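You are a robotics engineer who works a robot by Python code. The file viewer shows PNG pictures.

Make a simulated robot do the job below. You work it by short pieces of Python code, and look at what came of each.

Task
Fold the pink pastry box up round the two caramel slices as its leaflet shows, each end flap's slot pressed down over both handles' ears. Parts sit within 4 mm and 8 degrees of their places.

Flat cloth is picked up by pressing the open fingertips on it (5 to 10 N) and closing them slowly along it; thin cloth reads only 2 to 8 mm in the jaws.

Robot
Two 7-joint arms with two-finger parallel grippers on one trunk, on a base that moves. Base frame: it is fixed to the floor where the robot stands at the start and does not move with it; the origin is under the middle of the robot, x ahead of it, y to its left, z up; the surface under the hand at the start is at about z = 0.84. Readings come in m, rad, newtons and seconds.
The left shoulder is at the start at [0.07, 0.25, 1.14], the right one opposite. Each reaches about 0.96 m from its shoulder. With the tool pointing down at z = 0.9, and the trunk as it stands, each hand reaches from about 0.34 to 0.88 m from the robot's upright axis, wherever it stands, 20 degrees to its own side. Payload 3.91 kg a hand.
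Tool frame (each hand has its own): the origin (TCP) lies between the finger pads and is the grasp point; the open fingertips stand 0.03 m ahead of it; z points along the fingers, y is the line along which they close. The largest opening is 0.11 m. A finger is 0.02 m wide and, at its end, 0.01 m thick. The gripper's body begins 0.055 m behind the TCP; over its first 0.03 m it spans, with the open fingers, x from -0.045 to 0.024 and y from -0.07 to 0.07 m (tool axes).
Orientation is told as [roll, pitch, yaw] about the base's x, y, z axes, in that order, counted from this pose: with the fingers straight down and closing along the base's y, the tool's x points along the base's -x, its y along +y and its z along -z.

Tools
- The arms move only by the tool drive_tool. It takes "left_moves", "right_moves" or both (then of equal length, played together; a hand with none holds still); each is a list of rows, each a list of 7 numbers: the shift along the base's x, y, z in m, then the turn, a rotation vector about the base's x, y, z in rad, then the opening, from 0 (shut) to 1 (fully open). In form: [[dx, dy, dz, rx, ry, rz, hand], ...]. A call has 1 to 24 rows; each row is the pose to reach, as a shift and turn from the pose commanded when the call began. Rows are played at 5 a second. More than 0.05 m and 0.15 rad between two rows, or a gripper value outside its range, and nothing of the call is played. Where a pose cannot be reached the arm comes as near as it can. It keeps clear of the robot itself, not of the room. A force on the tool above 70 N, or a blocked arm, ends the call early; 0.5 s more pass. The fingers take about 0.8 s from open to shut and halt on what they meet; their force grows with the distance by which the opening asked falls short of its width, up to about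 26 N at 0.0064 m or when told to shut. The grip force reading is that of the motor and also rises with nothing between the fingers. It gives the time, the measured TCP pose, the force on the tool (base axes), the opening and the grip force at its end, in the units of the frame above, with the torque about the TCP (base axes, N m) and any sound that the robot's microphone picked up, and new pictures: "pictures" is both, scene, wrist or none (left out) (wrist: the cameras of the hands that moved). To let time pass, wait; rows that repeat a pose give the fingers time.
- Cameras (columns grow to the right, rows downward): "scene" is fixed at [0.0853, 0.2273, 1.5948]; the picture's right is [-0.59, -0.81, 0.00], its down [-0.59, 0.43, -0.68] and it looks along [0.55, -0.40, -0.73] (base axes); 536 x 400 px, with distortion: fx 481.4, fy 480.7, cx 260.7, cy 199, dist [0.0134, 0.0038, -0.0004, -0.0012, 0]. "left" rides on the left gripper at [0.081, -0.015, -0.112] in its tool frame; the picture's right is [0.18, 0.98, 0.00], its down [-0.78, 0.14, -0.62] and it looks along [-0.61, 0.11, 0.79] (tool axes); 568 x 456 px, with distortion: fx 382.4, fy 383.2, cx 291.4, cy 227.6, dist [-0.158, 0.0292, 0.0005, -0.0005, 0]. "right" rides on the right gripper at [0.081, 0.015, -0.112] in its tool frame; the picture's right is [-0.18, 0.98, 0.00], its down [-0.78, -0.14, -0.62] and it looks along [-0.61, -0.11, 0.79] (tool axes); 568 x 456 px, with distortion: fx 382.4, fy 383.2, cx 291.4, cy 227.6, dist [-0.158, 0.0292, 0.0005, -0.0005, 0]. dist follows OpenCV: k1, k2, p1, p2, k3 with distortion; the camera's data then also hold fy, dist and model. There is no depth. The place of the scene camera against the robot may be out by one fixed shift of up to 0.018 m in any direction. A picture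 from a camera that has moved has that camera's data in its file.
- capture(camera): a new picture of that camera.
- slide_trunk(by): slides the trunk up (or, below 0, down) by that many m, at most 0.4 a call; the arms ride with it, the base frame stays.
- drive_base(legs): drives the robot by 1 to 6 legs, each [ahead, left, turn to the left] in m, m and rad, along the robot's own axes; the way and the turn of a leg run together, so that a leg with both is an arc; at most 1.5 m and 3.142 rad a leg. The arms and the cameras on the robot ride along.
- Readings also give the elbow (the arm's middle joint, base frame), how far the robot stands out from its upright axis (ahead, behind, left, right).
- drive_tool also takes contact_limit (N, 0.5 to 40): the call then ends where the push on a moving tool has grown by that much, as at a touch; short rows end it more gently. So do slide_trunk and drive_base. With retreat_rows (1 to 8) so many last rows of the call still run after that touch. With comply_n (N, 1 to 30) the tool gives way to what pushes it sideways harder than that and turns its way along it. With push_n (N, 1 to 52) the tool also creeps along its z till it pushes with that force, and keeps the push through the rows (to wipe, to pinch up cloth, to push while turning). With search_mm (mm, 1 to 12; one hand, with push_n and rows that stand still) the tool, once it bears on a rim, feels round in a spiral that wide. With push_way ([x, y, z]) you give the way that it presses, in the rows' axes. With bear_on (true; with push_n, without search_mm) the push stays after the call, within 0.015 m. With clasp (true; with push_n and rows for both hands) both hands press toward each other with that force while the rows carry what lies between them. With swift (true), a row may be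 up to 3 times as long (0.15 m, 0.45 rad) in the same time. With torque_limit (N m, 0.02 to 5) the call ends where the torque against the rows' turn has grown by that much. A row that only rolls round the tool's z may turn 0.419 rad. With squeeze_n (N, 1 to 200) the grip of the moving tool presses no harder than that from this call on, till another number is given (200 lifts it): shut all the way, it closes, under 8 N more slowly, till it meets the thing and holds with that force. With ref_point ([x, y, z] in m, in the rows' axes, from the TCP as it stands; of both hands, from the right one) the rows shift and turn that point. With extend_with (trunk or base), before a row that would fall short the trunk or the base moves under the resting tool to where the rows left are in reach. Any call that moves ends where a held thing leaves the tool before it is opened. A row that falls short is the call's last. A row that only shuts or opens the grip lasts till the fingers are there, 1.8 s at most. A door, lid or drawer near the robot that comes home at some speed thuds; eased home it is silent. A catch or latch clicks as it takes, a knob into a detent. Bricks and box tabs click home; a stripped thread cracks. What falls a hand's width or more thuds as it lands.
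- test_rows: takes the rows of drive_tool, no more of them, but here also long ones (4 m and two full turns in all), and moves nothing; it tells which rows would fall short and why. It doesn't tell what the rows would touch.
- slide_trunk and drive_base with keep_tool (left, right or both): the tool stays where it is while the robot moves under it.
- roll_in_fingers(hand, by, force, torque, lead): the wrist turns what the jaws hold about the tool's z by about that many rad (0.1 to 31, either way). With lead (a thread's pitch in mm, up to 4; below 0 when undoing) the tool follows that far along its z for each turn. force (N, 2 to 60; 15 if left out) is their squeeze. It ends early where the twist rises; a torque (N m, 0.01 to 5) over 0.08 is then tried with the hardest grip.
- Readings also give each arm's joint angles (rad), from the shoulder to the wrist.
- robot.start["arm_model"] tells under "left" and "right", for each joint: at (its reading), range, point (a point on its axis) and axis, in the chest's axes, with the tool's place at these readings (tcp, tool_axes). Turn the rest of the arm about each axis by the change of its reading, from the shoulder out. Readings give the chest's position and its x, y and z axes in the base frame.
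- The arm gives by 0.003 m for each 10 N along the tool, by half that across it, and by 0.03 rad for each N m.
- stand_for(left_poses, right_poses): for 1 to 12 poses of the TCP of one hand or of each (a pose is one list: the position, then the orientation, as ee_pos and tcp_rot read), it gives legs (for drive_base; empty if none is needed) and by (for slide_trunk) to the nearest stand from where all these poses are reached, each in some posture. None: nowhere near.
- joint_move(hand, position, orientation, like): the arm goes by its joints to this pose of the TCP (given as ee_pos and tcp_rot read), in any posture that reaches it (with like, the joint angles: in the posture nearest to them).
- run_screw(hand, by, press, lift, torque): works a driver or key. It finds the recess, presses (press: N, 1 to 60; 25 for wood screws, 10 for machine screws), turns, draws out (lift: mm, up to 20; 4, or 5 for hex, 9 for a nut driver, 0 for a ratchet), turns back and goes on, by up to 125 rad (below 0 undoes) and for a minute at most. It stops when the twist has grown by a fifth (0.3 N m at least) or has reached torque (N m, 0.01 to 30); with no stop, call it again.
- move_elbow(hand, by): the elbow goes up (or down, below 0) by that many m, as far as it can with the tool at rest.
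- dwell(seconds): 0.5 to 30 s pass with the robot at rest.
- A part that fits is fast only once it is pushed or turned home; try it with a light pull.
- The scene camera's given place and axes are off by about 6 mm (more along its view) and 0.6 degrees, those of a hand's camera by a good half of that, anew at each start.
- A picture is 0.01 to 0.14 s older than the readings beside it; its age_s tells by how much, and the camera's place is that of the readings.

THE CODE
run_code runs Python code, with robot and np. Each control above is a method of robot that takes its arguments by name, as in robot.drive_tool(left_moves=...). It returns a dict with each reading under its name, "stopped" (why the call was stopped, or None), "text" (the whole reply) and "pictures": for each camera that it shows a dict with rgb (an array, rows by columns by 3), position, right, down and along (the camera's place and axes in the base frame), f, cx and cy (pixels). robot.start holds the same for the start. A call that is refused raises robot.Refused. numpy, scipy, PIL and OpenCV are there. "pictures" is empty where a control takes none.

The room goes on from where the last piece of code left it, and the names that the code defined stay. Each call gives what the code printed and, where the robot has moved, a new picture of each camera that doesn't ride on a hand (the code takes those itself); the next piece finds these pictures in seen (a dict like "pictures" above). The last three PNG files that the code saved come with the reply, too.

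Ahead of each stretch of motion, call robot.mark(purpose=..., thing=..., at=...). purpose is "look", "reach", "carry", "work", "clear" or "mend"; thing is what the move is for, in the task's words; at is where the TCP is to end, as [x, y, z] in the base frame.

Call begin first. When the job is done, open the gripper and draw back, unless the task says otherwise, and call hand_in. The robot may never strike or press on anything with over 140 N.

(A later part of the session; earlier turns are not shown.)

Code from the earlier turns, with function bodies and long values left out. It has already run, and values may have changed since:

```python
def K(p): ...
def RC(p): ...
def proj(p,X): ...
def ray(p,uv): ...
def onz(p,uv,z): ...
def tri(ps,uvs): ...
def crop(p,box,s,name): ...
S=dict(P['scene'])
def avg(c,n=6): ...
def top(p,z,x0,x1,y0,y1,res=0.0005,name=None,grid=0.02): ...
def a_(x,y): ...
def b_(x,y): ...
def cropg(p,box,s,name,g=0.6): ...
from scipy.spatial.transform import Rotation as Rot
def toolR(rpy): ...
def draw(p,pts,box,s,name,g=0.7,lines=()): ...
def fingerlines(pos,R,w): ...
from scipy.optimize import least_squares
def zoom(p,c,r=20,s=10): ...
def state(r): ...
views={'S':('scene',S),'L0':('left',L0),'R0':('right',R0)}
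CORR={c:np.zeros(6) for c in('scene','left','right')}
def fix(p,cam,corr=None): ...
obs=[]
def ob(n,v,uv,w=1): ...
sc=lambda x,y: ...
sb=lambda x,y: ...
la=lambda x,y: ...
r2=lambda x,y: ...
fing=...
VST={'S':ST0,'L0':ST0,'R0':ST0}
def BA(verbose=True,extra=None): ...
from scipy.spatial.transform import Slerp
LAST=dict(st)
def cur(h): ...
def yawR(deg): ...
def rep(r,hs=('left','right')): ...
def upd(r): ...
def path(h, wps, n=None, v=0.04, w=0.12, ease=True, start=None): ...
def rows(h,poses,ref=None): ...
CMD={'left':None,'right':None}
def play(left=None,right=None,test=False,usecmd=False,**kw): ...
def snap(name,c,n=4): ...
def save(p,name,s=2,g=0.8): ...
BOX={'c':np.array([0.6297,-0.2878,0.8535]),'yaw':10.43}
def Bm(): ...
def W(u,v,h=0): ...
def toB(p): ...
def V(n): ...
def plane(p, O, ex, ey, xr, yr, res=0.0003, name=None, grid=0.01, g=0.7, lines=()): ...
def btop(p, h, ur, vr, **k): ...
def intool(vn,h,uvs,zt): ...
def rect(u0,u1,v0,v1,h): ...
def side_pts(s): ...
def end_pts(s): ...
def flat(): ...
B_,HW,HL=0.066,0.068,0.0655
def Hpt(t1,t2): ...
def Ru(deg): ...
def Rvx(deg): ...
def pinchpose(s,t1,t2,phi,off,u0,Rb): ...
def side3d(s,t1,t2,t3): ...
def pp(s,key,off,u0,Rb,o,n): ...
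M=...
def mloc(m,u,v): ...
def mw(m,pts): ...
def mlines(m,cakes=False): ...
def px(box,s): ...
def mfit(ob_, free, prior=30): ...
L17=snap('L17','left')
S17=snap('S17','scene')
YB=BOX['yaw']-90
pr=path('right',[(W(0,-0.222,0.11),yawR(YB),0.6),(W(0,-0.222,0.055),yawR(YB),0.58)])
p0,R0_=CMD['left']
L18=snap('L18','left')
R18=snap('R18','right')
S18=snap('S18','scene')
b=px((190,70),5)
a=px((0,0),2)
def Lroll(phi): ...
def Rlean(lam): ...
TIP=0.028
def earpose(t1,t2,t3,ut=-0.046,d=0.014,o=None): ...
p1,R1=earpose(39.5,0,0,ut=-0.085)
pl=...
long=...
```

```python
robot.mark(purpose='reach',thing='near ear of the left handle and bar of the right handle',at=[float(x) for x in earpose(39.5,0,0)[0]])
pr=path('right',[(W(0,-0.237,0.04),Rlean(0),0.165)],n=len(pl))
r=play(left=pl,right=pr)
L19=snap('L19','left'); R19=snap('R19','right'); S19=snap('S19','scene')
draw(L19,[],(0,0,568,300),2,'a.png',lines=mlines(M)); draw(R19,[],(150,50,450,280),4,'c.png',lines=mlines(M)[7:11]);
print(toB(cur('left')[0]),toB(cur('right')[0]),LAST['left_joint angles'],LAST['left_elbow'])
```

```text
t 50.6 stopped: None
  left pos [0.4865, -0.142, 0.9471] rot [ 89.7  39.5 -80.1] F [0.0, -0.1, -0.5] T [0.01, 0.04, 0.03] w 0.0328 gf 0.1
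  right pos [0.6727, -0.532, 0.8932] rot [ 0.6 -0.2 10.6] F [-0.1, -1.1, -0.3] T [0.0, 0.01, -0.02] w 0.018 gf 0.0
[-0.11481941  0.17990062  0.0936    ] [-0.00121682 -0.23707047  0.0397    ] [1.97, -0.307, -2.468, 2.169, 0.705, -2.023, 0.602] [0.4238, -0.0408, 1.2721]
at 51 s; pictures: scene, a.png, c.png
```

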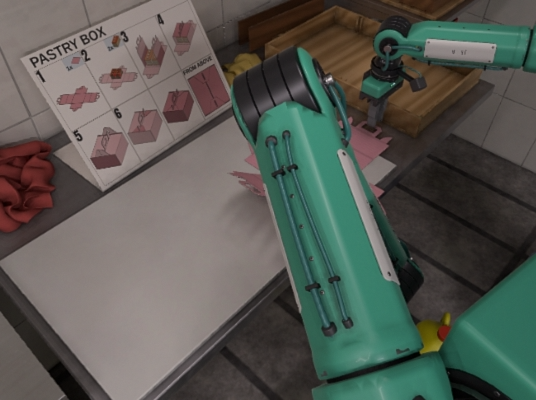

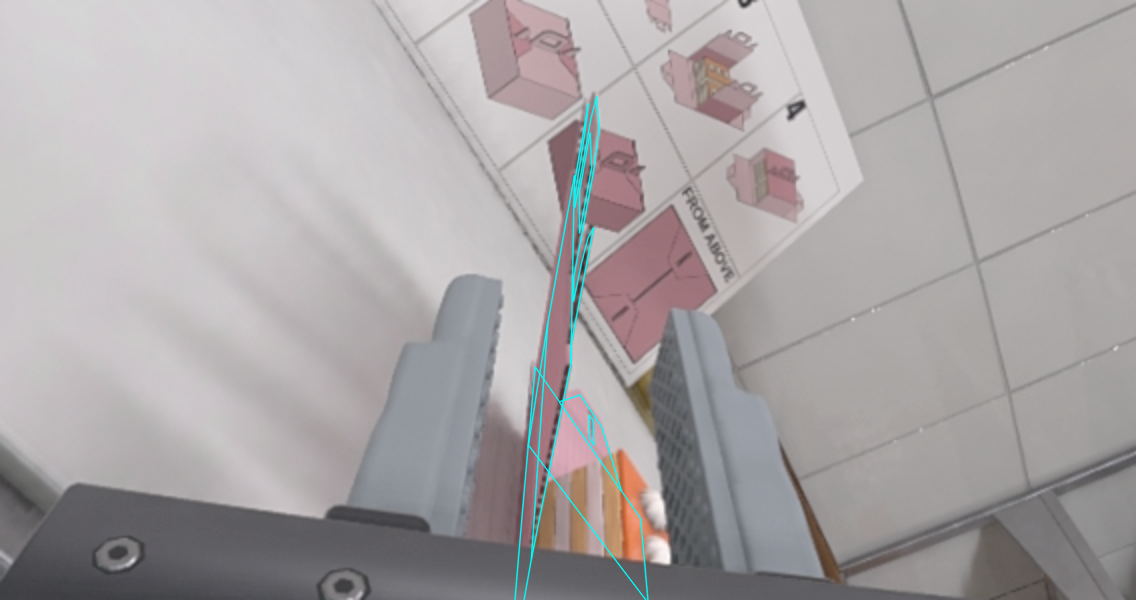

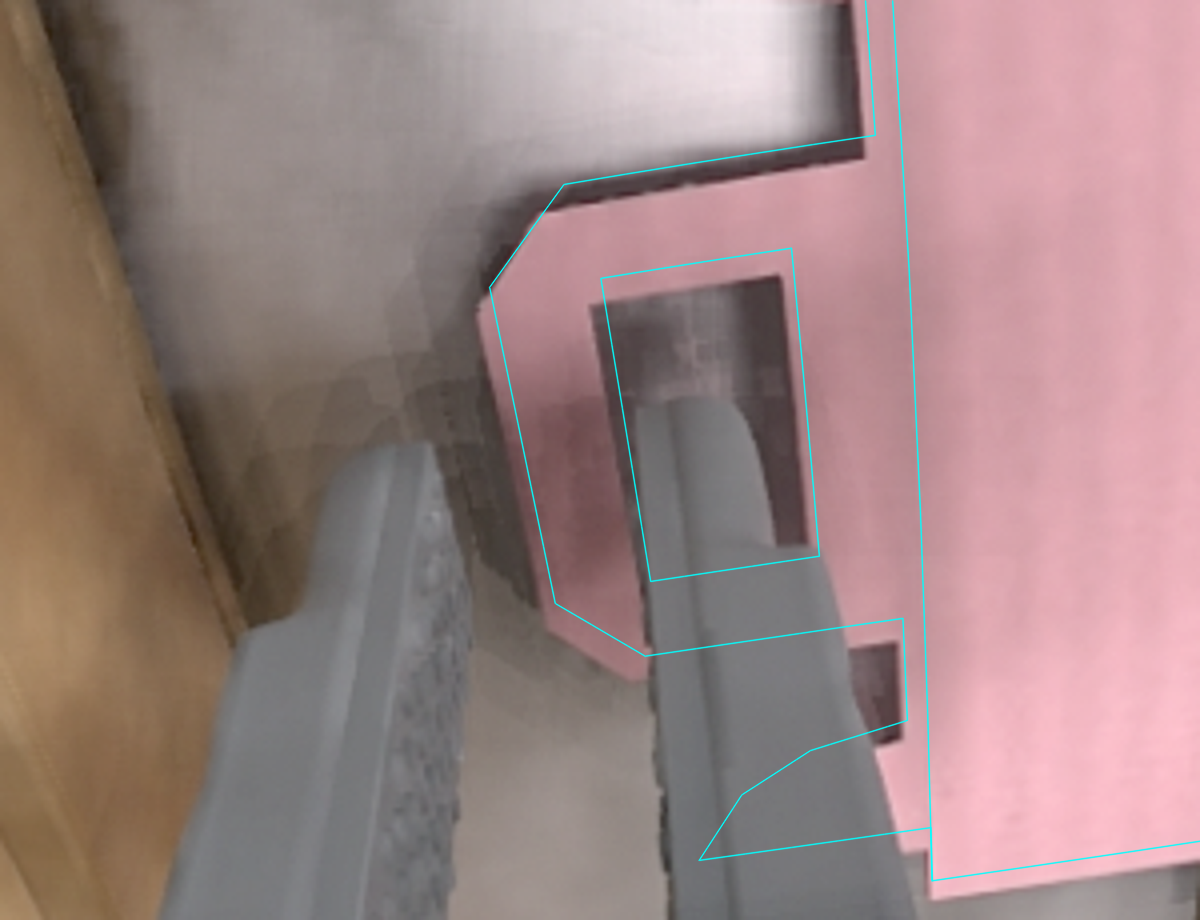

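```python
MP={'bc_far_left':(70.5,66),'bc_far_right':(70.5,-66),'bc_near_left':(-70.5,66),'bc_near_right':(-70.5,-66),'farwall_l':(144.5,66),'farwall_r':(144.5,-66),'nearwall_l':(-144.5,66),'nearwall_r':(-144.5,-66),'lid_l_far':(70.5,199.5),'lid_l_near':(-70.5,199.5),'lid_r_far':(70.5,-199.5),'lid_r_near':(-70.5,-199.5),'eartip':(61,229.5),'eartipN':(-61,229.5),'rear':(-61,-229.5),'rearF':(61,-229.5),'h1':(-28,232),'h2':(28,232),'h3':(19,241),'h4':(-19,241),'hb':(28,202),'flapFl':(184,14.5),'flapFr':(184,-14.5)}
CAL=[(v,0,MP[n],uv) for n,v,uv,w in obs if n in MP]
c=px((150,50),4); a=px((0,0),2); c2=px((260,0),4); l14=px((120,70),4)
CAL+=[('R19',1,q,c(*uv)) for q,uv in [((-18,-230),(590,304)),((-18,-211),(780,276)),((-28,-202),(864,159)),((-28,-232),(543,213)),((-19,-241),(478,309)),((19,-241),(547,628)),((28,-202),(897,642)),((43,-202),(902,738)),((70.5,-199.5),(929,899))]]
CAL+=[('R18',1,q,a(*uv)) for q,uv in [((-18,-211),(485,271)),((18,-211),(646,243)),((18,-230),(657,319)),((-18,-230),(504,343)),((-19,-241),(511,385)),((19,-241),(669,359)),((-70.5,-199.5),(247,267)),((70.5,-199.5),(889,153)),((-61,-229.5),(336,373)),((61,-229.5),(844,291))]]
CAL+=[('R16',1,q,c2(*uv)) for q,uv in [((-70.5,-66),(724,127)),((-70.5,-199.5),(184,309)),((70.5,-199.5),(345,778)),((-61,-229.5),(82,390)),((61,-229.5),(233,779))]]
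CAL+=[('L18',1,q,a(*uv)) for q,uv in [((-184,14.5),(118,121)),((-184,-14.5),(125,190)),((-144.5,-66),(222,311)),((144.5,66),(952,128)),((184,14.5),(982,267)),((184,-14.5),(955,325)),((144.5,-66),(837,403))]]
CAL+=[('L14',0,q,l14(*uv)) for q,uv in [((-61,229.5),(89,269)),((-19,241),(507,224)),((19,241),(889,287)),((28,202),(881,610)),((-28,202),(386,537)),((-18,211),(486,484)),((18,211),(813,531)),((61,229.5),(1230,452))]]
def calib():
    cams=['scene','left','right']; vs=sorted(set(o[0] for o in CAL if views[o[0]][0]!='scene'))
    x0=np.r_[np.concatenate([CORR[c] for c in cams]),[.028,.055,.01],[0.6297,-0.2878,10.43,0.6316,-0.2985,10.3,0.8535,1.0],np.zeros(6*len(vs))]
    def res(x):
        C={c:x[6*i:6*i+6] for i,c in enumerate(cams)}; f=x[18:21]; r=[]
        for v in set(o[0] for o in CAL):
            oo=[o for o in CAL if o[0]==v]; e=oo[0][1]; cam=views[v][0]
            p=fix(views[v][1],cam,C[cam])
            if v in vs:
                d=x[29+6*vs.index(v):][:6]; tcp=VST[v][cam][0]; Rn=Rot.from_rotvec(d[3:]).as_matrix()
                p['position']=tcp+d[:3]+Rn@(p['position']-tcp)
                for k in('right','down','along'): p[k]=Rn@p[k]
            X=np.array([[o[2][0]/1000*x[28],o[2][1]/1000*x[28],0] for o in oo])@Rot.from_euler('z',x[23+3*e],degrees=True).as_matrix().T+[x[21+3*e],x[22+3*e],x[27]]
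            r.append((proj(p,X)-np.array([o[3] for o in oo])).ravel()/0.6)
        for h,v,sx,sy,uv in fing:
            pos,R=VST[v][h]; r.append((proj(fix(views[v][1],views[v][0],C[views[v][0]]),pos+R@np.array([sx*f[2],sy*f[1],f[0]]))[0]-uv)/(0.8 if v!='S' else 1.5))
        r+= [C['scene'][:3]/0.012,C['scene'][3:]/0.007]+[C[c][:3]/0.003 for c in cams[1:]]+[C[c][3:]/0.005 for c in cams[1:]]
        r.append((f-[.029,.055,.01])/[.002,.001,.001]); r.append(x[29:]/np.tile([.0008]*3+[.002]*3,len(vs))); r.append([(x[28]-1)/0.005])
        return np.concatenate(r)
    s=least_squares(res,x0,x_scale='jac',loss='soft_l1')
    print('rms',np.sqrt(np.mean(s.fun**2))); print(s.x[:18].reshape(3,6).round(4),s.x[18:29].round(4))
    for i,v in enumerate(vs): print(v,(s.x[29+6*i:][:6]*1000).round(1))
    return s.x
xc=calib()
```

```text
rms 0.897174884778129
[[-0.0064  0.0056 -0.0074 -0.0064 -0.0002  0.0078]
 [ 0.0004  0.0021  0.0027 -0.0005  0.0038  0.0006]
 [ 0.0008  0.0005  0.0092  0.0064  0.0065 -0.0007]] [ 2.77000e-02  5.62000e-02  9.50000e-03  6.30300e-01 -2.88300e-01
  1.03767e+01  6.31500e-01 -2.99000e-01  1.05321e+01  8.54500e-01
  1.00210e+00]
L0 [-0.  -0.1  0.3 -0.5  0.3  0.5]
L14 [-1.7  0.1  0.9  0.2  0.2 -0.2]
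L18 [-0.2 -0.4  0.1 -0.   0.6 -0.5]
L3 [ 0.4 -0.9  0.2 -0.4 -0.3  0.4]
L4 [ 1.  -0.5 -0.   0.3 -2.1 -0.1]
R0 [-0.1  1.  -0.2  0.5  0.5  0.9]
R16 [-0.   0.1 -0.1  0.1  0.2  0.9]
R18 [ 0.6  0.2 -0.6 -0.1 -0.2  0.1]
R19 [-0.3  0.1 -1.4 -0.2  0.3 -0.7]
R3 [-0.3  0.1  0.1  0.2  0.  -0.5]
R4 [ 0.   0.1  0.   0.2 -0.1 -0.2]
at 51 s; pictures: none, as the robot has not moved
```

```python
for i,c_ in enumerate(['scene','left','right']): CORR[c_]=xc[6*i:6*i+6].copy()
M.update(x=0.6315,y=-0.2990,yaw=10.45,z=0.8545); BOX['c']=np.array([M['x'],M['y'],M['z']]); BOX['yaw']=M['yaw']
def intool2(vn,h,uvs,zt):
    p=V(vn); pos,R=VST[vn][h]; d=ray(p,uvs)@R; o=(p['position']-pos)@R
    return o+d*((zt-o[2])/d[:,2])[:,None]
print(intool2('R19','right',[c(590,304),c(780,276),c(478,309),c(547,628)],0.0373).round(4))
draw(V('L19'),[],(200,20,380,290),4,'a.png',lines=mlines(M)[:4])
pe,Re=earpose(39.5,0,0)
pl=path('left',[(pe,Re,0.2)],v=0.012)
pr=path('right',[(W(0,-0.2358,0.030),Rlean(0),0.165),(W(0,-0.2358,0.0205),Rlean(0),0.165)],n=len(pl))
r=play(left=pl,right=pr,contact_limit=4)
L20=snap('L20','left'); R20=snap('R20','right')
draw(L20,[],(200,20,380,290),4,'b.png',lines=mlines(M)[:4]); draw(R20,[],(150,50,450,280),4,'c.png',lines=mlines(M)[7:11]);
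print(toB(cur('left')[0]),toB(cur('right')[0]))
```

```text
[[ 0.0158  0.0056  0.0373]
 [ 0.0155  0.0245  0.0373]
 [ 0.0172 -0.0053  0.0373]
 [-0.0215 -0.0056  0.0373]]
t 53.1 stopped: None
  left pos [0.5267, -0.1345, 0.9478] rot [ 90.1  39.5 -79.5] F [-0.6, 0.4, -0.6] T [-0.03, 0.0, 0.01] w 0.024 gf 0.0
  right pos [0.6767, -0.5313, 0.8759] rot [-0.1 -0.2 10.7] F [0.1, -0.6, -0.3] T [0.02, -0.03, 0.03] w 0.018 gf 0.0
[-0.07322516  0.18077988  0.0933    ] [ 0.00231632 -0.23664523  0.0214    ]
at 53 s; pictures: scene, a.png, b.png, c.png
```

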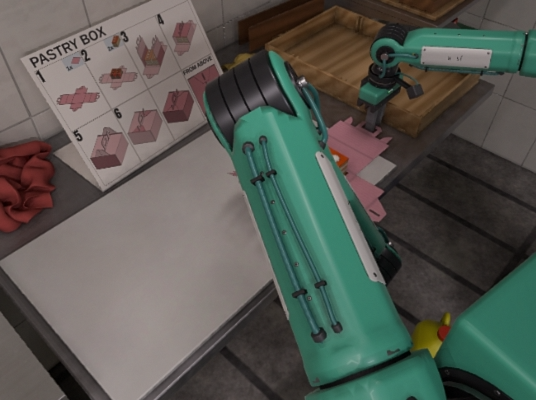

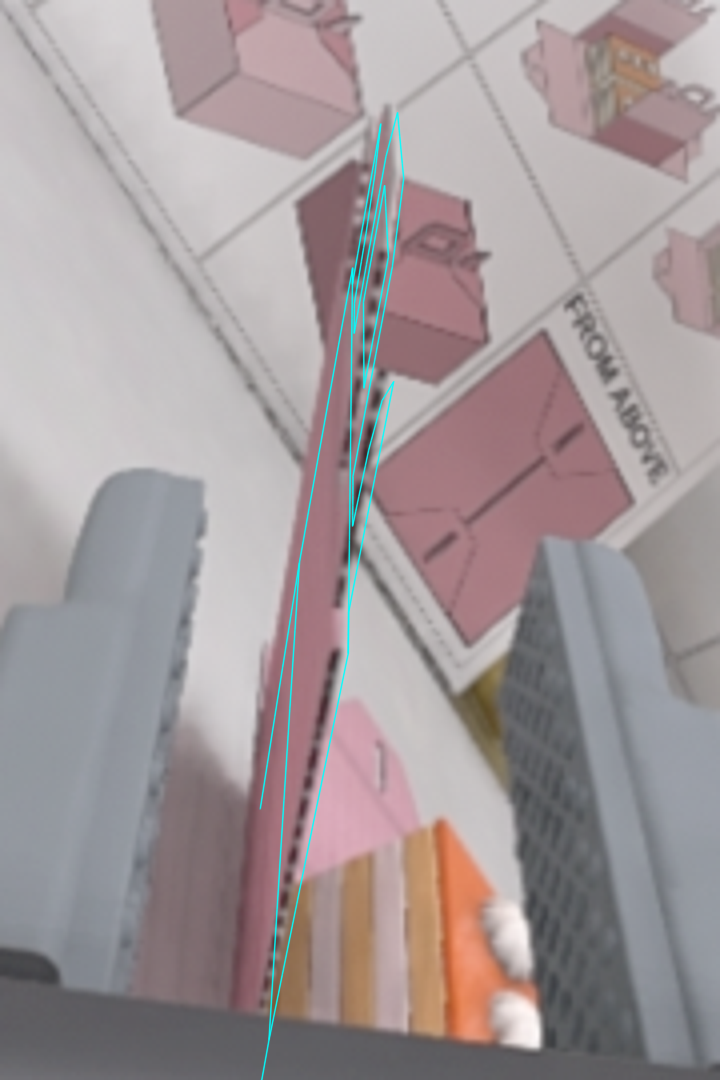

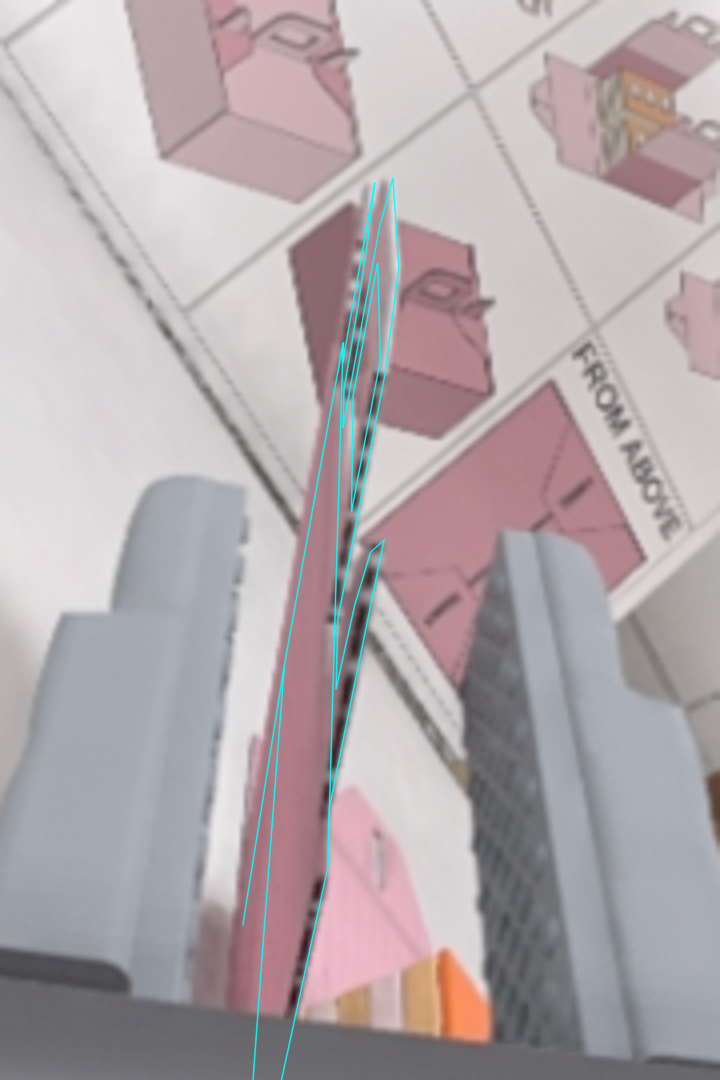

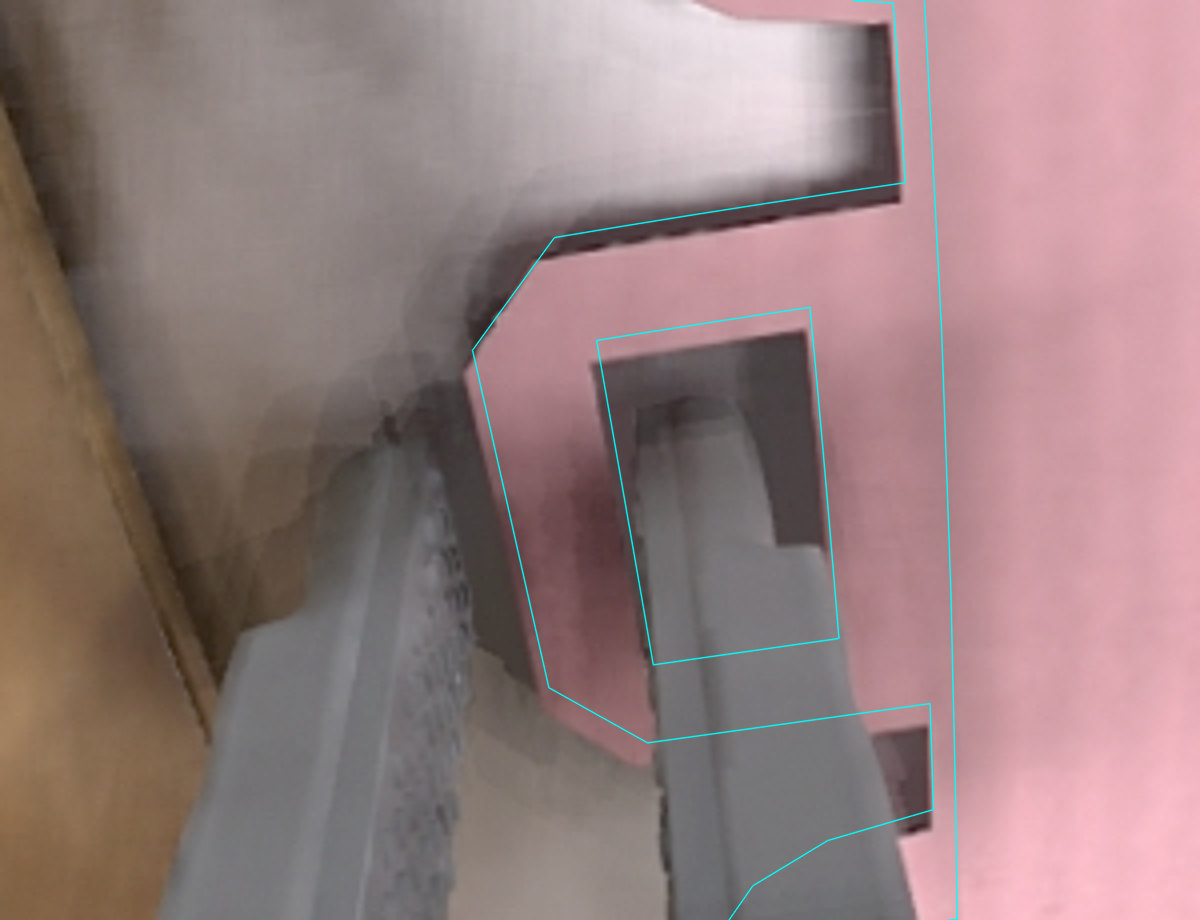

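```python
robot.mark(purpose='work',thing='long sides of the box: fold the walls up',at=[float(x) for x in W(0,-0.19,0.13)])
r=play(left=[(*CMD['left'],0.0)]*3,usecmd=True,squeeze_n=15)
def barpose(t,lam,R_=0.170,zt=0.0205,u=0.001):
    a=np.radians(t); Rr=Rlean(lam)
    return W(u,-(B_+R_*np.cos(a)),R_*np.sin(a))-Rr@np.array([0,0,zt]),Rr
ps=[(*barpose(0,0),0.0)]*3
n=9; sp=np.ones(n); sp[0]=sp[-1]=0.4; t=np.cumsum(sp)/sp.sum()
ps+=[(*barpose(45*x,40*np.clip((x-0.1)/0.9,0,1)),0.0) for x in t]
r=play(right=ps,squeeze_n=2)
L21=snap('L21','left'); R21=snap('R21','right'); S21=snap('S21','scene')
m=dict(M,r1=45)
draw(L21,[],(0,0,568,300),2,'a.png',lines=mlines(m)); draw(R21,[],(100,0,568,300),3,'c.png',lines=mlines(m)[7:11]); draw(S21,[],(280,60,440,240),5,'b.png',lines=mlines(m));
```

```text
t 54.6 stopped: None
  left pos [0.5283, -0.1357, 0.9478] rot [ 90.   39.4 -79.5] F [0.6, -0.7, 0.8] T [-0.02, -0.08, -0.04] w 0.0004 gf 25.7
t 57.4 stopped: None
  right pos [0.6686, -0.4968, 0.9904] rot [39.4  0.4 10.5] F [0.5, -1.8, 2.0] T [-0.06, -0.08, 0.06] w 0.0008 gf 16.3
at 57 s; pictures: scene, a.png, c.png, b.png
```

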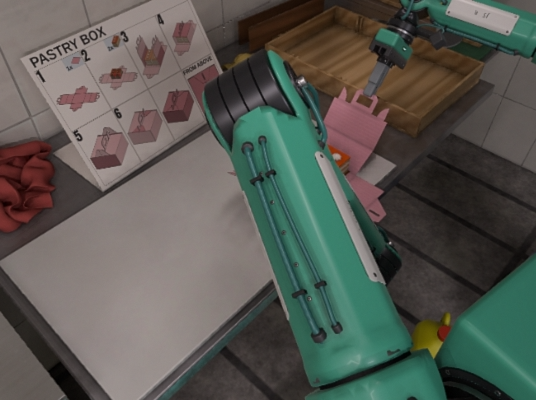

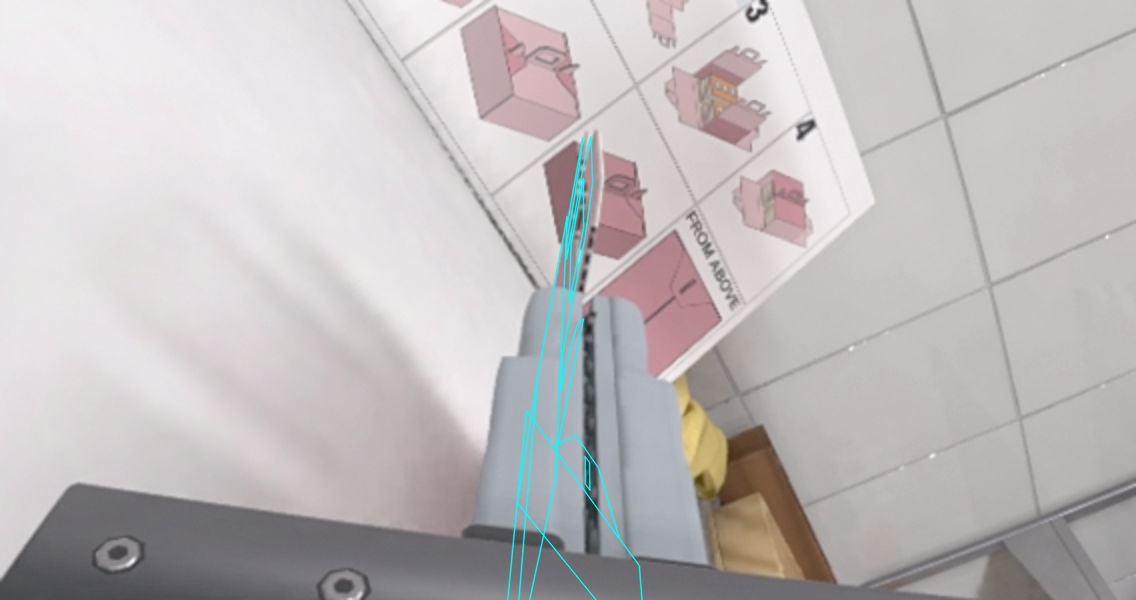

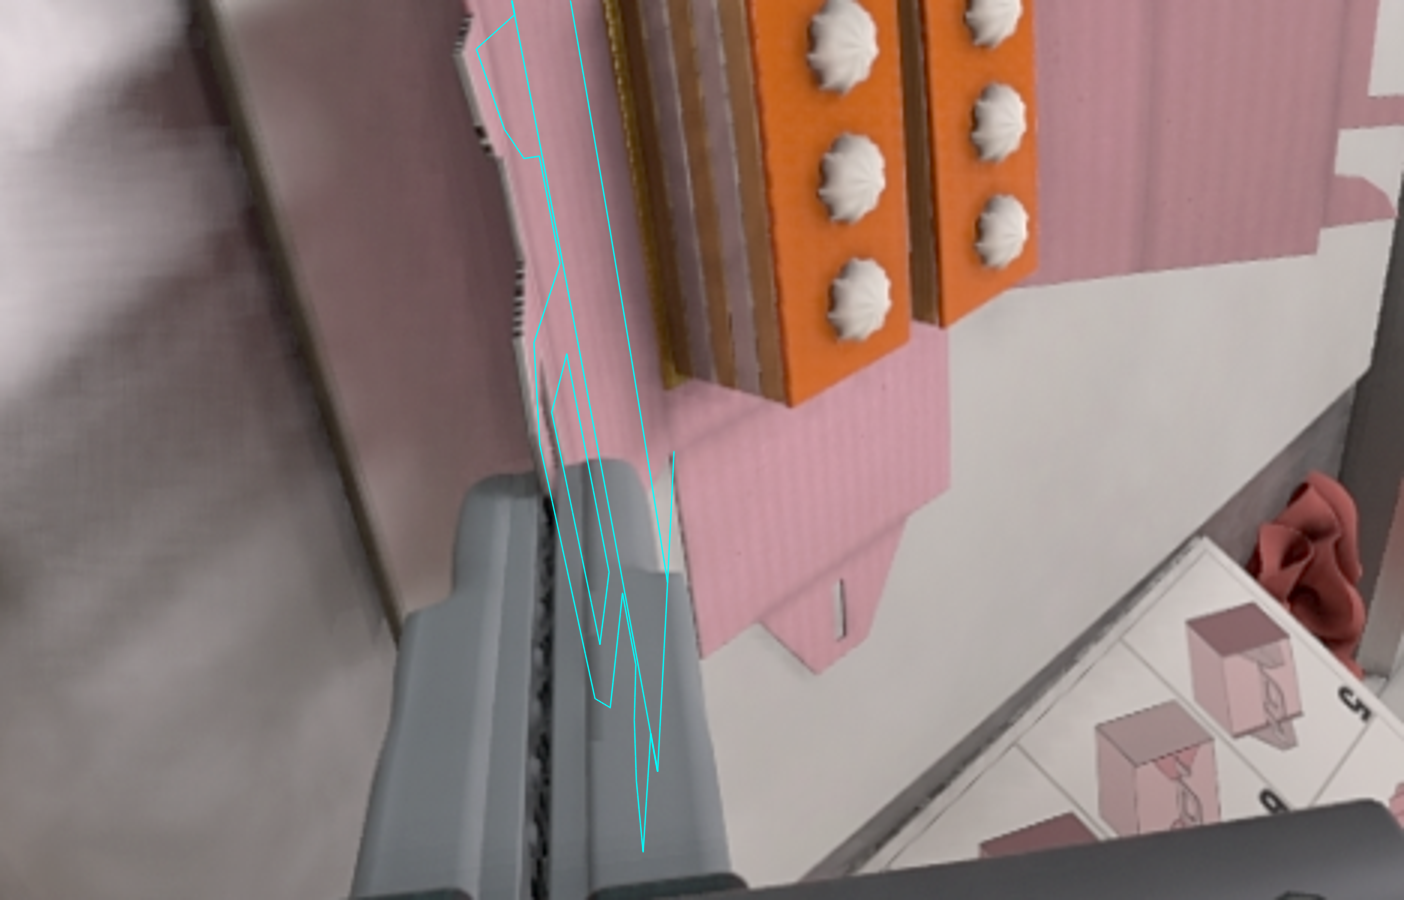

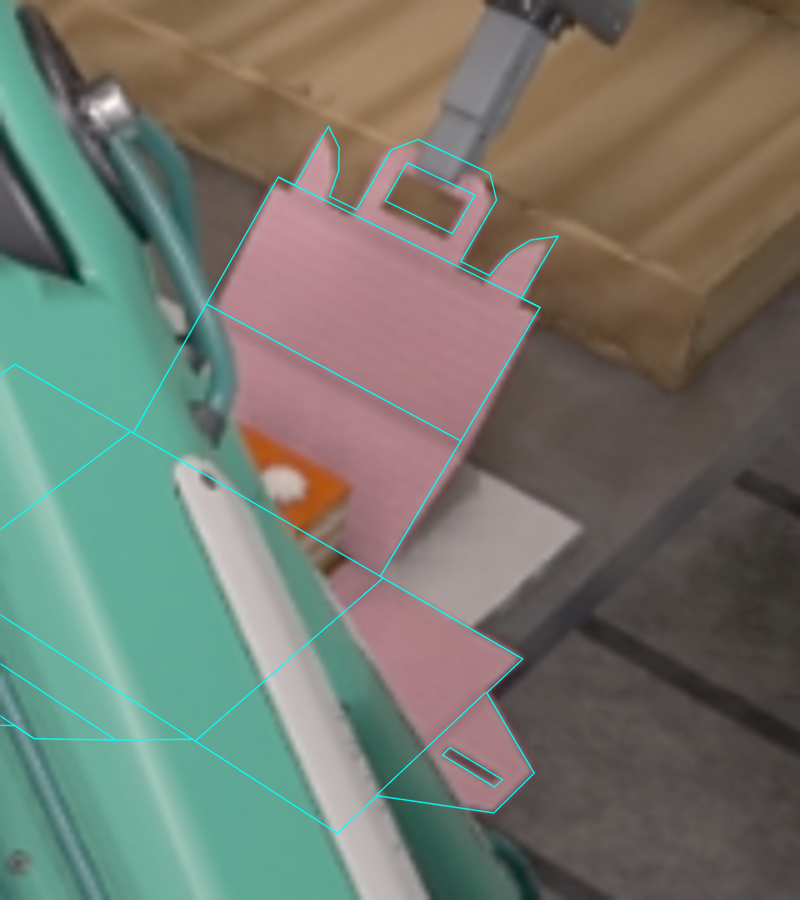

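```python
c=px((100,0),3); b=px((280,60),5)
M.update(r1=40,r2=12,r3=0)
mfit([(R21,(-61,-229.5),c(462,55)),(R21,(70.5,-66),c(672,452)),(R21,(144.5,-66),c(700,659)),(R21,(144.5,66),c(950,489)),(R21,(184,-14.5),c(818,674)),(R21,(184,14.5),c(868,636)),(R21,(70.5,199.5),c(1318,254)),(R21,(70.5,134),c(1140,270)),(R21,(61,229.5),c(1398,215)),
(S21,(-70.5,-199.5),b(540,312)),(S21,(70.5,-199.5),b(280,183)),(S21,(-70.5,-134),b(470,456)),(S21,(-70.5,-66),b(383,578)),(S21,(-144.5,-66),b(524,660)),(S21,(-61,-229.5),b(557,238)),(S21,(61,-229.5),b(327,130))],['x','y','yaw','r1','r2','r3','l1','l2','l3'])
def inH(s,p):
    k='l' if s>0 else 'r'; q=toB(p); a=np.radians(M[k+'1']+M[k+'2']-M[k+'3']); d=np.array([s*q[1],q[2]])-Hpt(M[k+'1'],M[k+'2'])
    return np.array([q[0],d@[np.cos(a),np.sin(a)],d@[-np.sin(a),np.cos(a)]]).round(4)
def tip(h): p,R=cur(h); return p+R[:,2]*TIP
print('right tip in handle frame',inH(-1,tip('right')),'left',inH(1,tip('left')))
draw(R21,[],(100,0,568,300),3,'c.png',lines=mlines(M));
```

```text
{'x': 0.6311, 'y': -0.2997, 'yaw': 10.7, 'r1': 32.4, 'r2': 21.1, 'r3': 1.4, 'l1': 39.5, 'l2': 2.6, 'l3': 5.1} res mm [0.9 0.5 1.  0.9 0.5 0.2 0.3 0.3 0.7 0.7 0.6 3.  1.4 1.3 1.3 0.6]
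right tip in handle frame [ 0.0002  0.0324 -0.0007] left [-0.0417  0.017  -0.0031]
at 57 s; pictures: c.png
```

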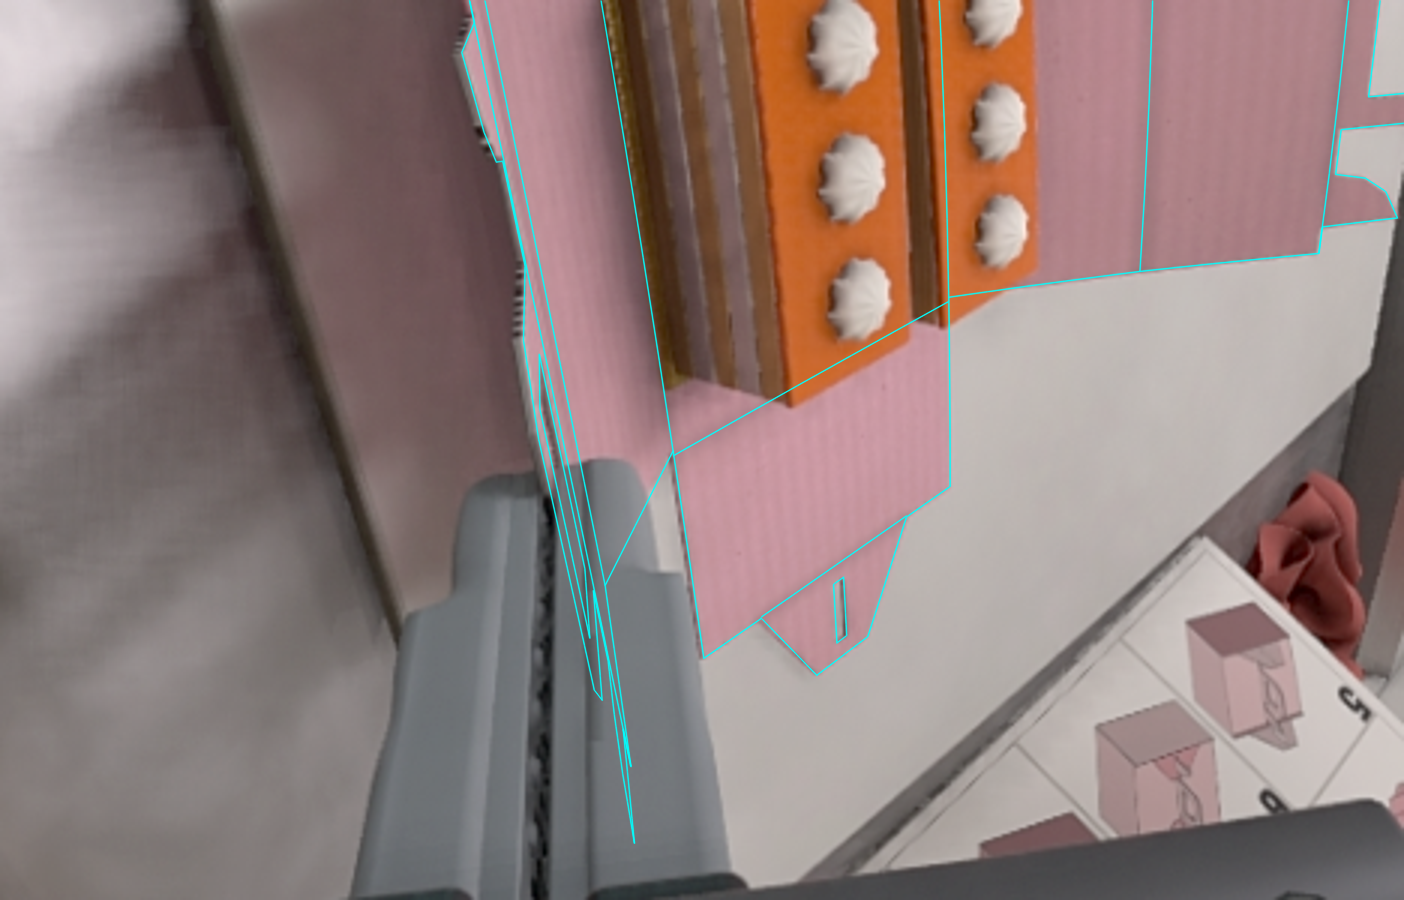

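```python
def rpose(t1,t2,t3,u=0.013,d=0.0035,dn=0):
    phi=t1+t2-t3; a=np.radians(phi); q=Hpt(t1,t2)+(d+TIP)*np.array([np.cos(a),np.sin(a)])+dn*np.array([-np.sin(a),np.cos(a)])
    return W(u,-q[0],q[1]),Rlean(90-phi)
pe,Re=rpose(42,6,-2.5)
p0,R0_=cur('right'); print(toB(p0),toB(pe),(pe-p0)@R0_)
mid=p0+(pe-p0)*0.3; mid=mid+Bm()[:,0]*(toB(pe)[0]-toB(mid)[0])*0.8
ps=[(p0,R0_,0.075)]*2+[((p0+mid)/2,R0_,0.075),(mid,Re,0.075),((mid+pe)/2,Re,0.075),(pe,Re,0.075),(pe,Re,0.075)]
r=play(right=ps,squeeze_n=15,contact_limit=6)
R22=snap('R22','right'); S22=snap('S22','scene')
m=dict(M,r1=42,r2=6,r3=-2.5)
draw(R22,[],(100,0,568,300),3,'c.png',lines=mlines(m)[7:11]); draw(S22,[],(280,60,440,240),5,'b.png',lines=mlines(m));
```

```text
[ 0.00022866 -0.20060806  0.1359    ] [ 0.013      -0.18039837  0.11848304] [-0.01280897  0.00465016  0.02625253]
t 59.6 stopped: None
  right pos [0.6754, -0.4733, 0.9737] rot [40.   0.3 10.5] F [-1.3, -2.1, 0.4] T [-0.03, 0.03, 0.05] w 0.0074 gf 0.7
at 60 s; pictures: scene, c.png, b.png
```

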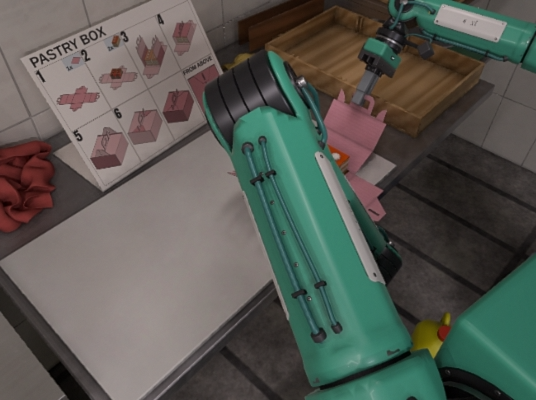

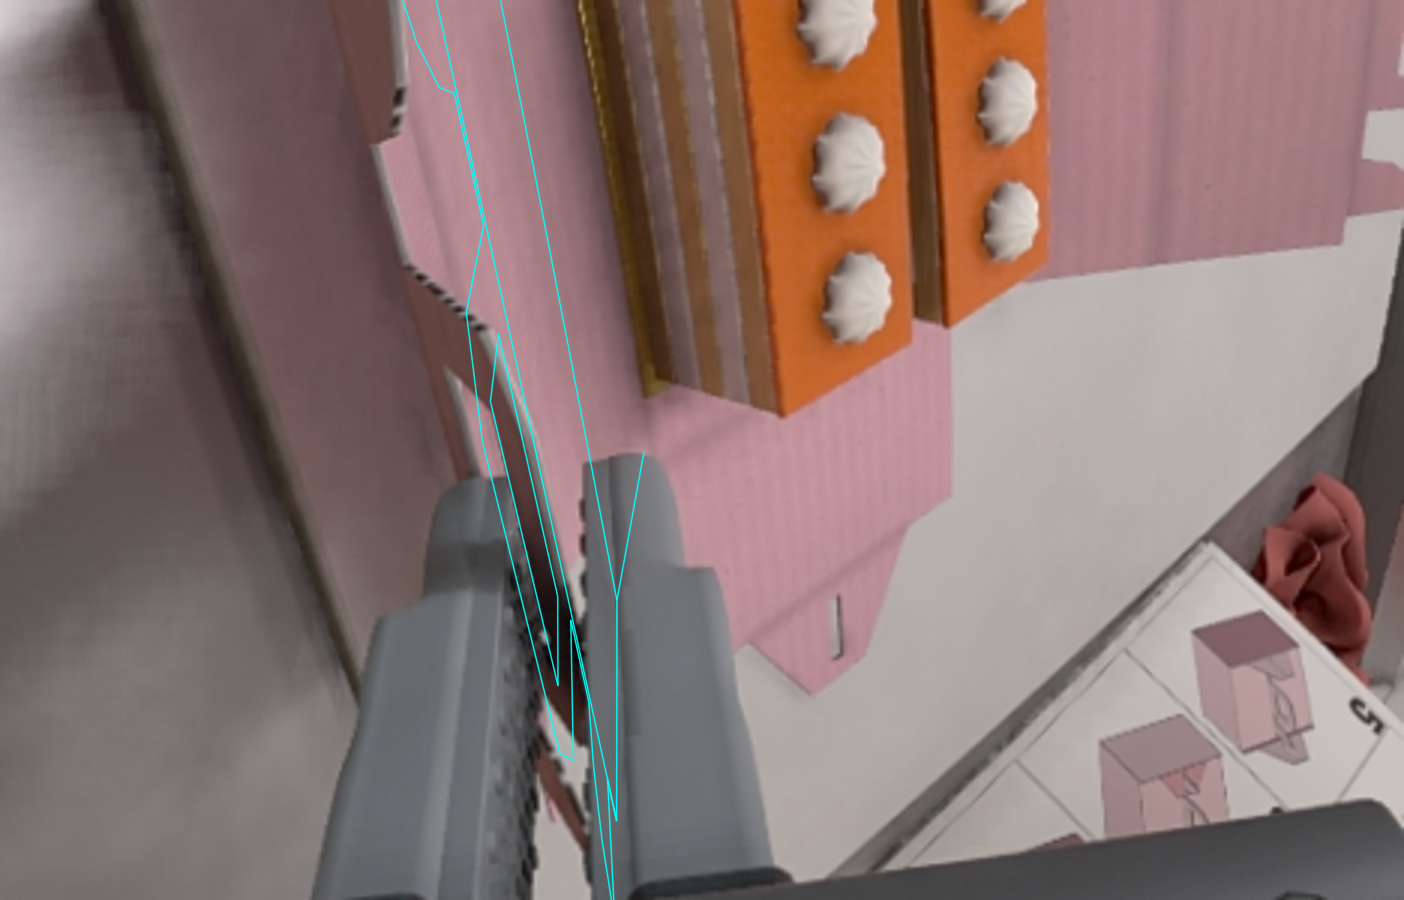

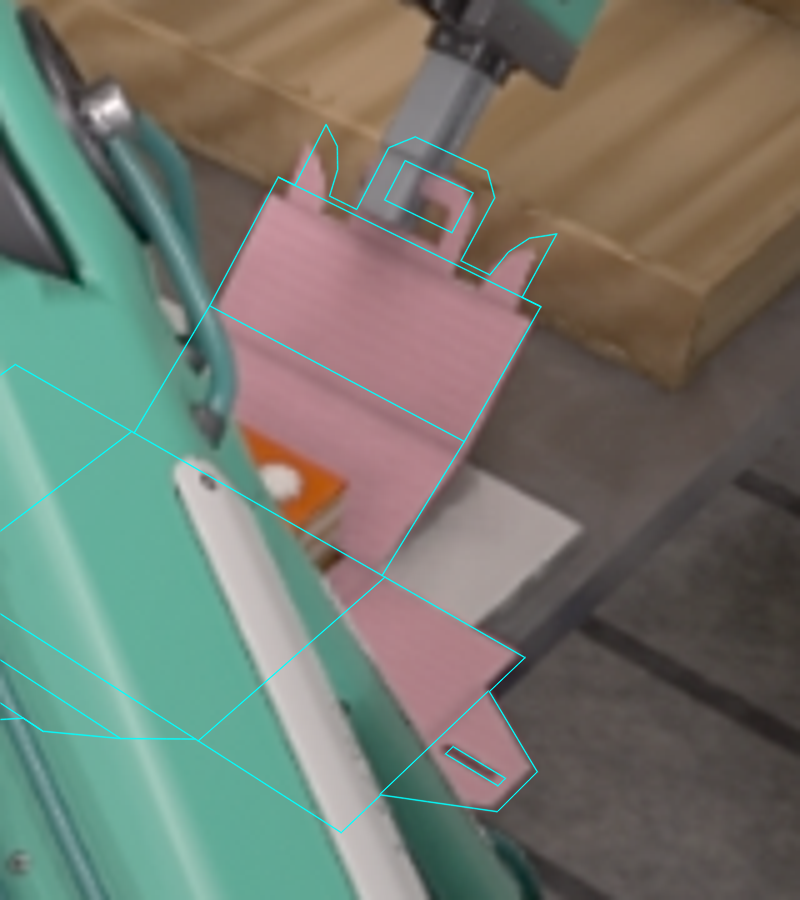

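```python
M.update(r1=27,r2=33,r3=-8)
mfit([(R22,(-43,-202),c(398,138)),(R22,(-28,-202),c(378,147)),(R22,(-28,-232),c(405,260)),(R22,(-19,-241),c(490,332)),(R22,(70.5,-66),c(645,455)),(R22,(144.5,66),c(953,495)),(R22,(184,-14.5),c(812,694)),(R22,(184,14.5),c(865,653)),(R22,(70.5,199.5),c(1343,245)),
(S22,(-70.5,-199.5),b(533,320)),(S22,(70.5,-199.5),b(272,192)),(S22,(-70.5,-66),b(381,578)),(S22,(-144.5,-66),b(522,661)),(S22,(-61,-229.5),b(534,246)),(S22,(61,-229.5),b(304,139))][4:],['x','y','yaw','r1','r2','r3'])
print('right tip in handle frame',inH(-1,tip('right')),'left',inH(1,tip('left')))
draw(R22,[],(180,0,330,300),4,'c.png',lines=mlines(M)[7:11]); draw(R22,[],(180,0,330,300),4,'a.png');draw(S22,[],(320,70,400,160),10,'b.png',lines=[]);
```

```text
{'x': 0.6317, 'y': -0.2978, 'yaw': 10.7, 'r1': 27.3, 'r2': 32.1, 'r3': -17.9} res mm [1.4 2.1 1.8 1.7 1.4 0.2 0.9 1.8 1.4 1.3 0.5]
right tip in handle frame [ 0.0103  0.0105 -0.0005] left [-0.0427  0.0155 -0.002 ]
at 60 s; pictures: c.png, a.png, b.png
```

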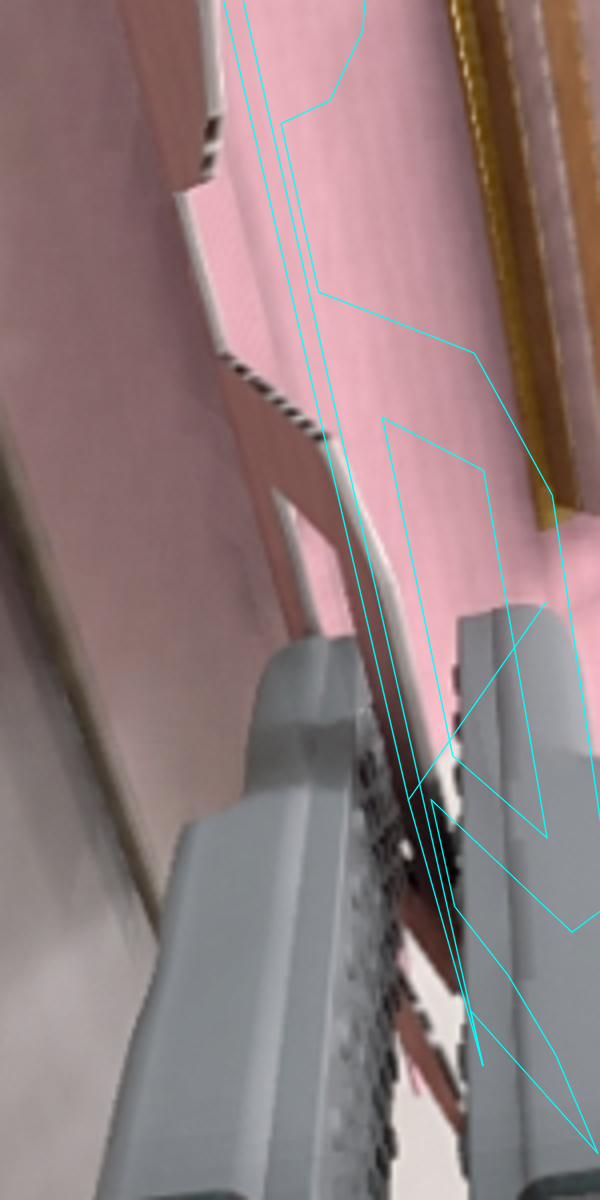

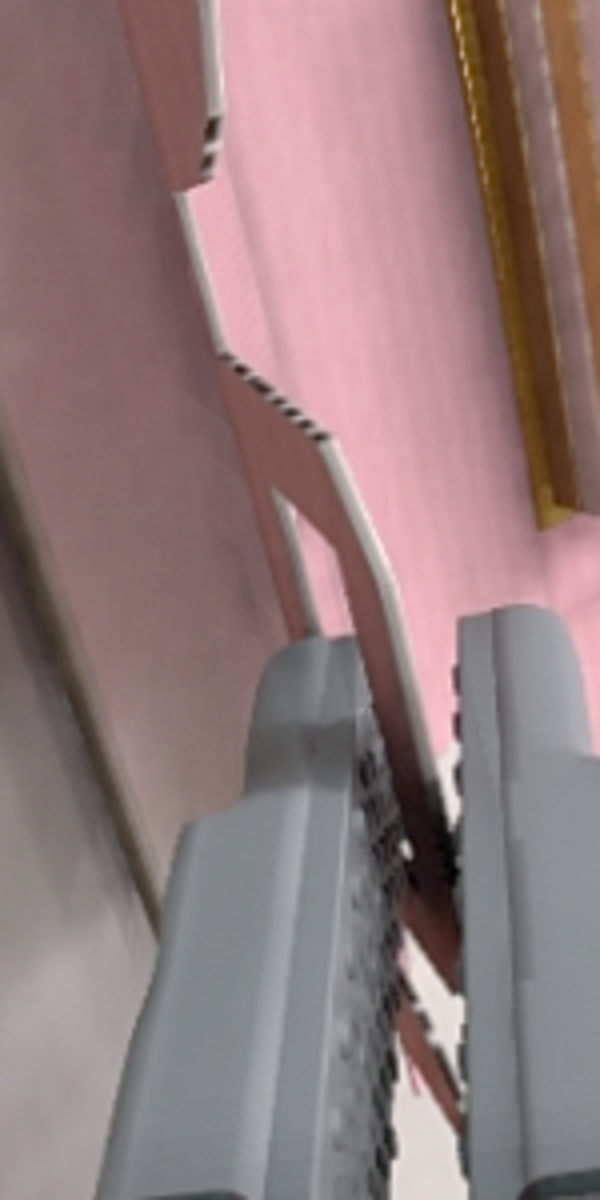

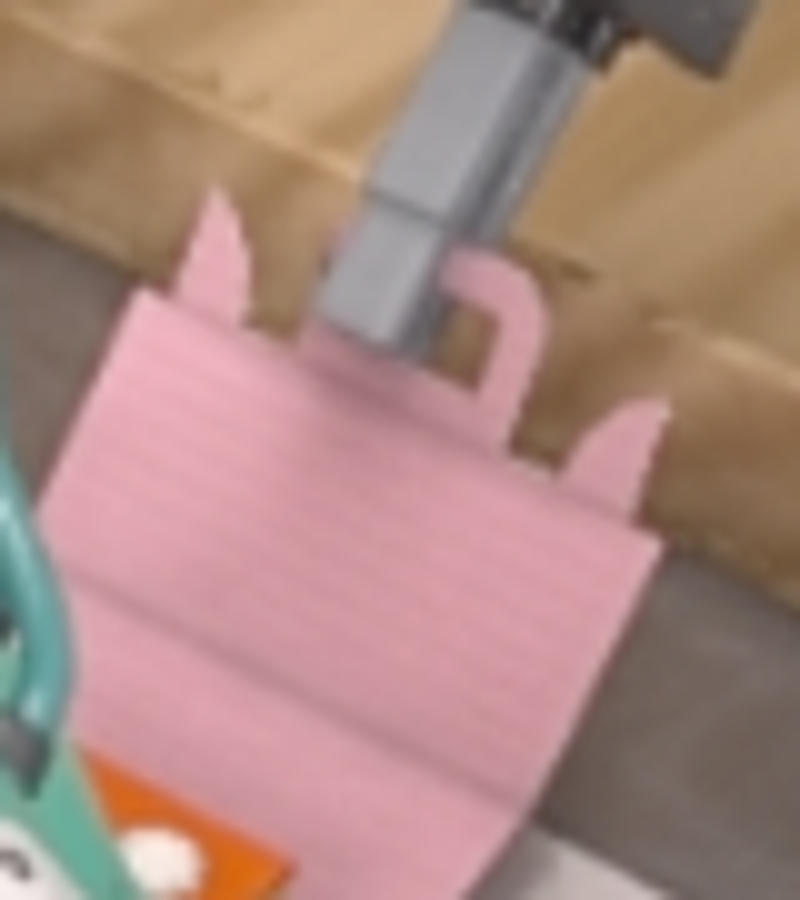

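```python
a=px((180,0),4)
M.update(r1=27,r2=33,r3=-5)
mfit([(R22,(-43,-202),a(184,192)),(R22,(-28,-202),a(226,350)),(R22,(-28,-232),a(332,438)),(R22,(-19,-241),a(398,590)),(R22,(-18,-211),a(281,487)),(R22,(70.5,-66),c(645,455)),(R22,(144.5,66),c(953,495)),(R22,(184,-14.5),c(812,694)),(R22,(184,14.5),c(865,653)),(R22,(70.5,199.5),c(1343,245)),
(S22,(-70.5,-199.5),b(533,320)),(S22,(70.5,-199.5),b(272,192)),(S22,(-70.5,-66),b(381,578)),(S22,(-144.5,-66),b(522,661)),(S22,(-61,-229.5),b(534,246)),(S22,(61,-229.5),b(304,139))],['x','y','yaw','r1','r2','r3'])
print('right tip in handle frame',inH(-1,tip('right')),'left',inH(1,tip('left')))
draw(R22,[],(180,0,330,300),4,'c.png',lines=mlines(M)[7:11]);
```

```text
{'x': 0.6333, 'y': -0.2979, 'yaw': 11.5, 'r1': 25.5, 'r2': 28.1, 'r3': -18.9} res mm [0.1 0.8 0.2 1.4 1.2 2.1 1.7 0.7 0.9 1.7 0.8 0.4 3.9 4.  1.5 1.2]
right tip in handle frame [0.0065 0.0139 0.0086] left [-0.0417  0.0163 -0.0027]
at 60 s; pictures: c.png
```

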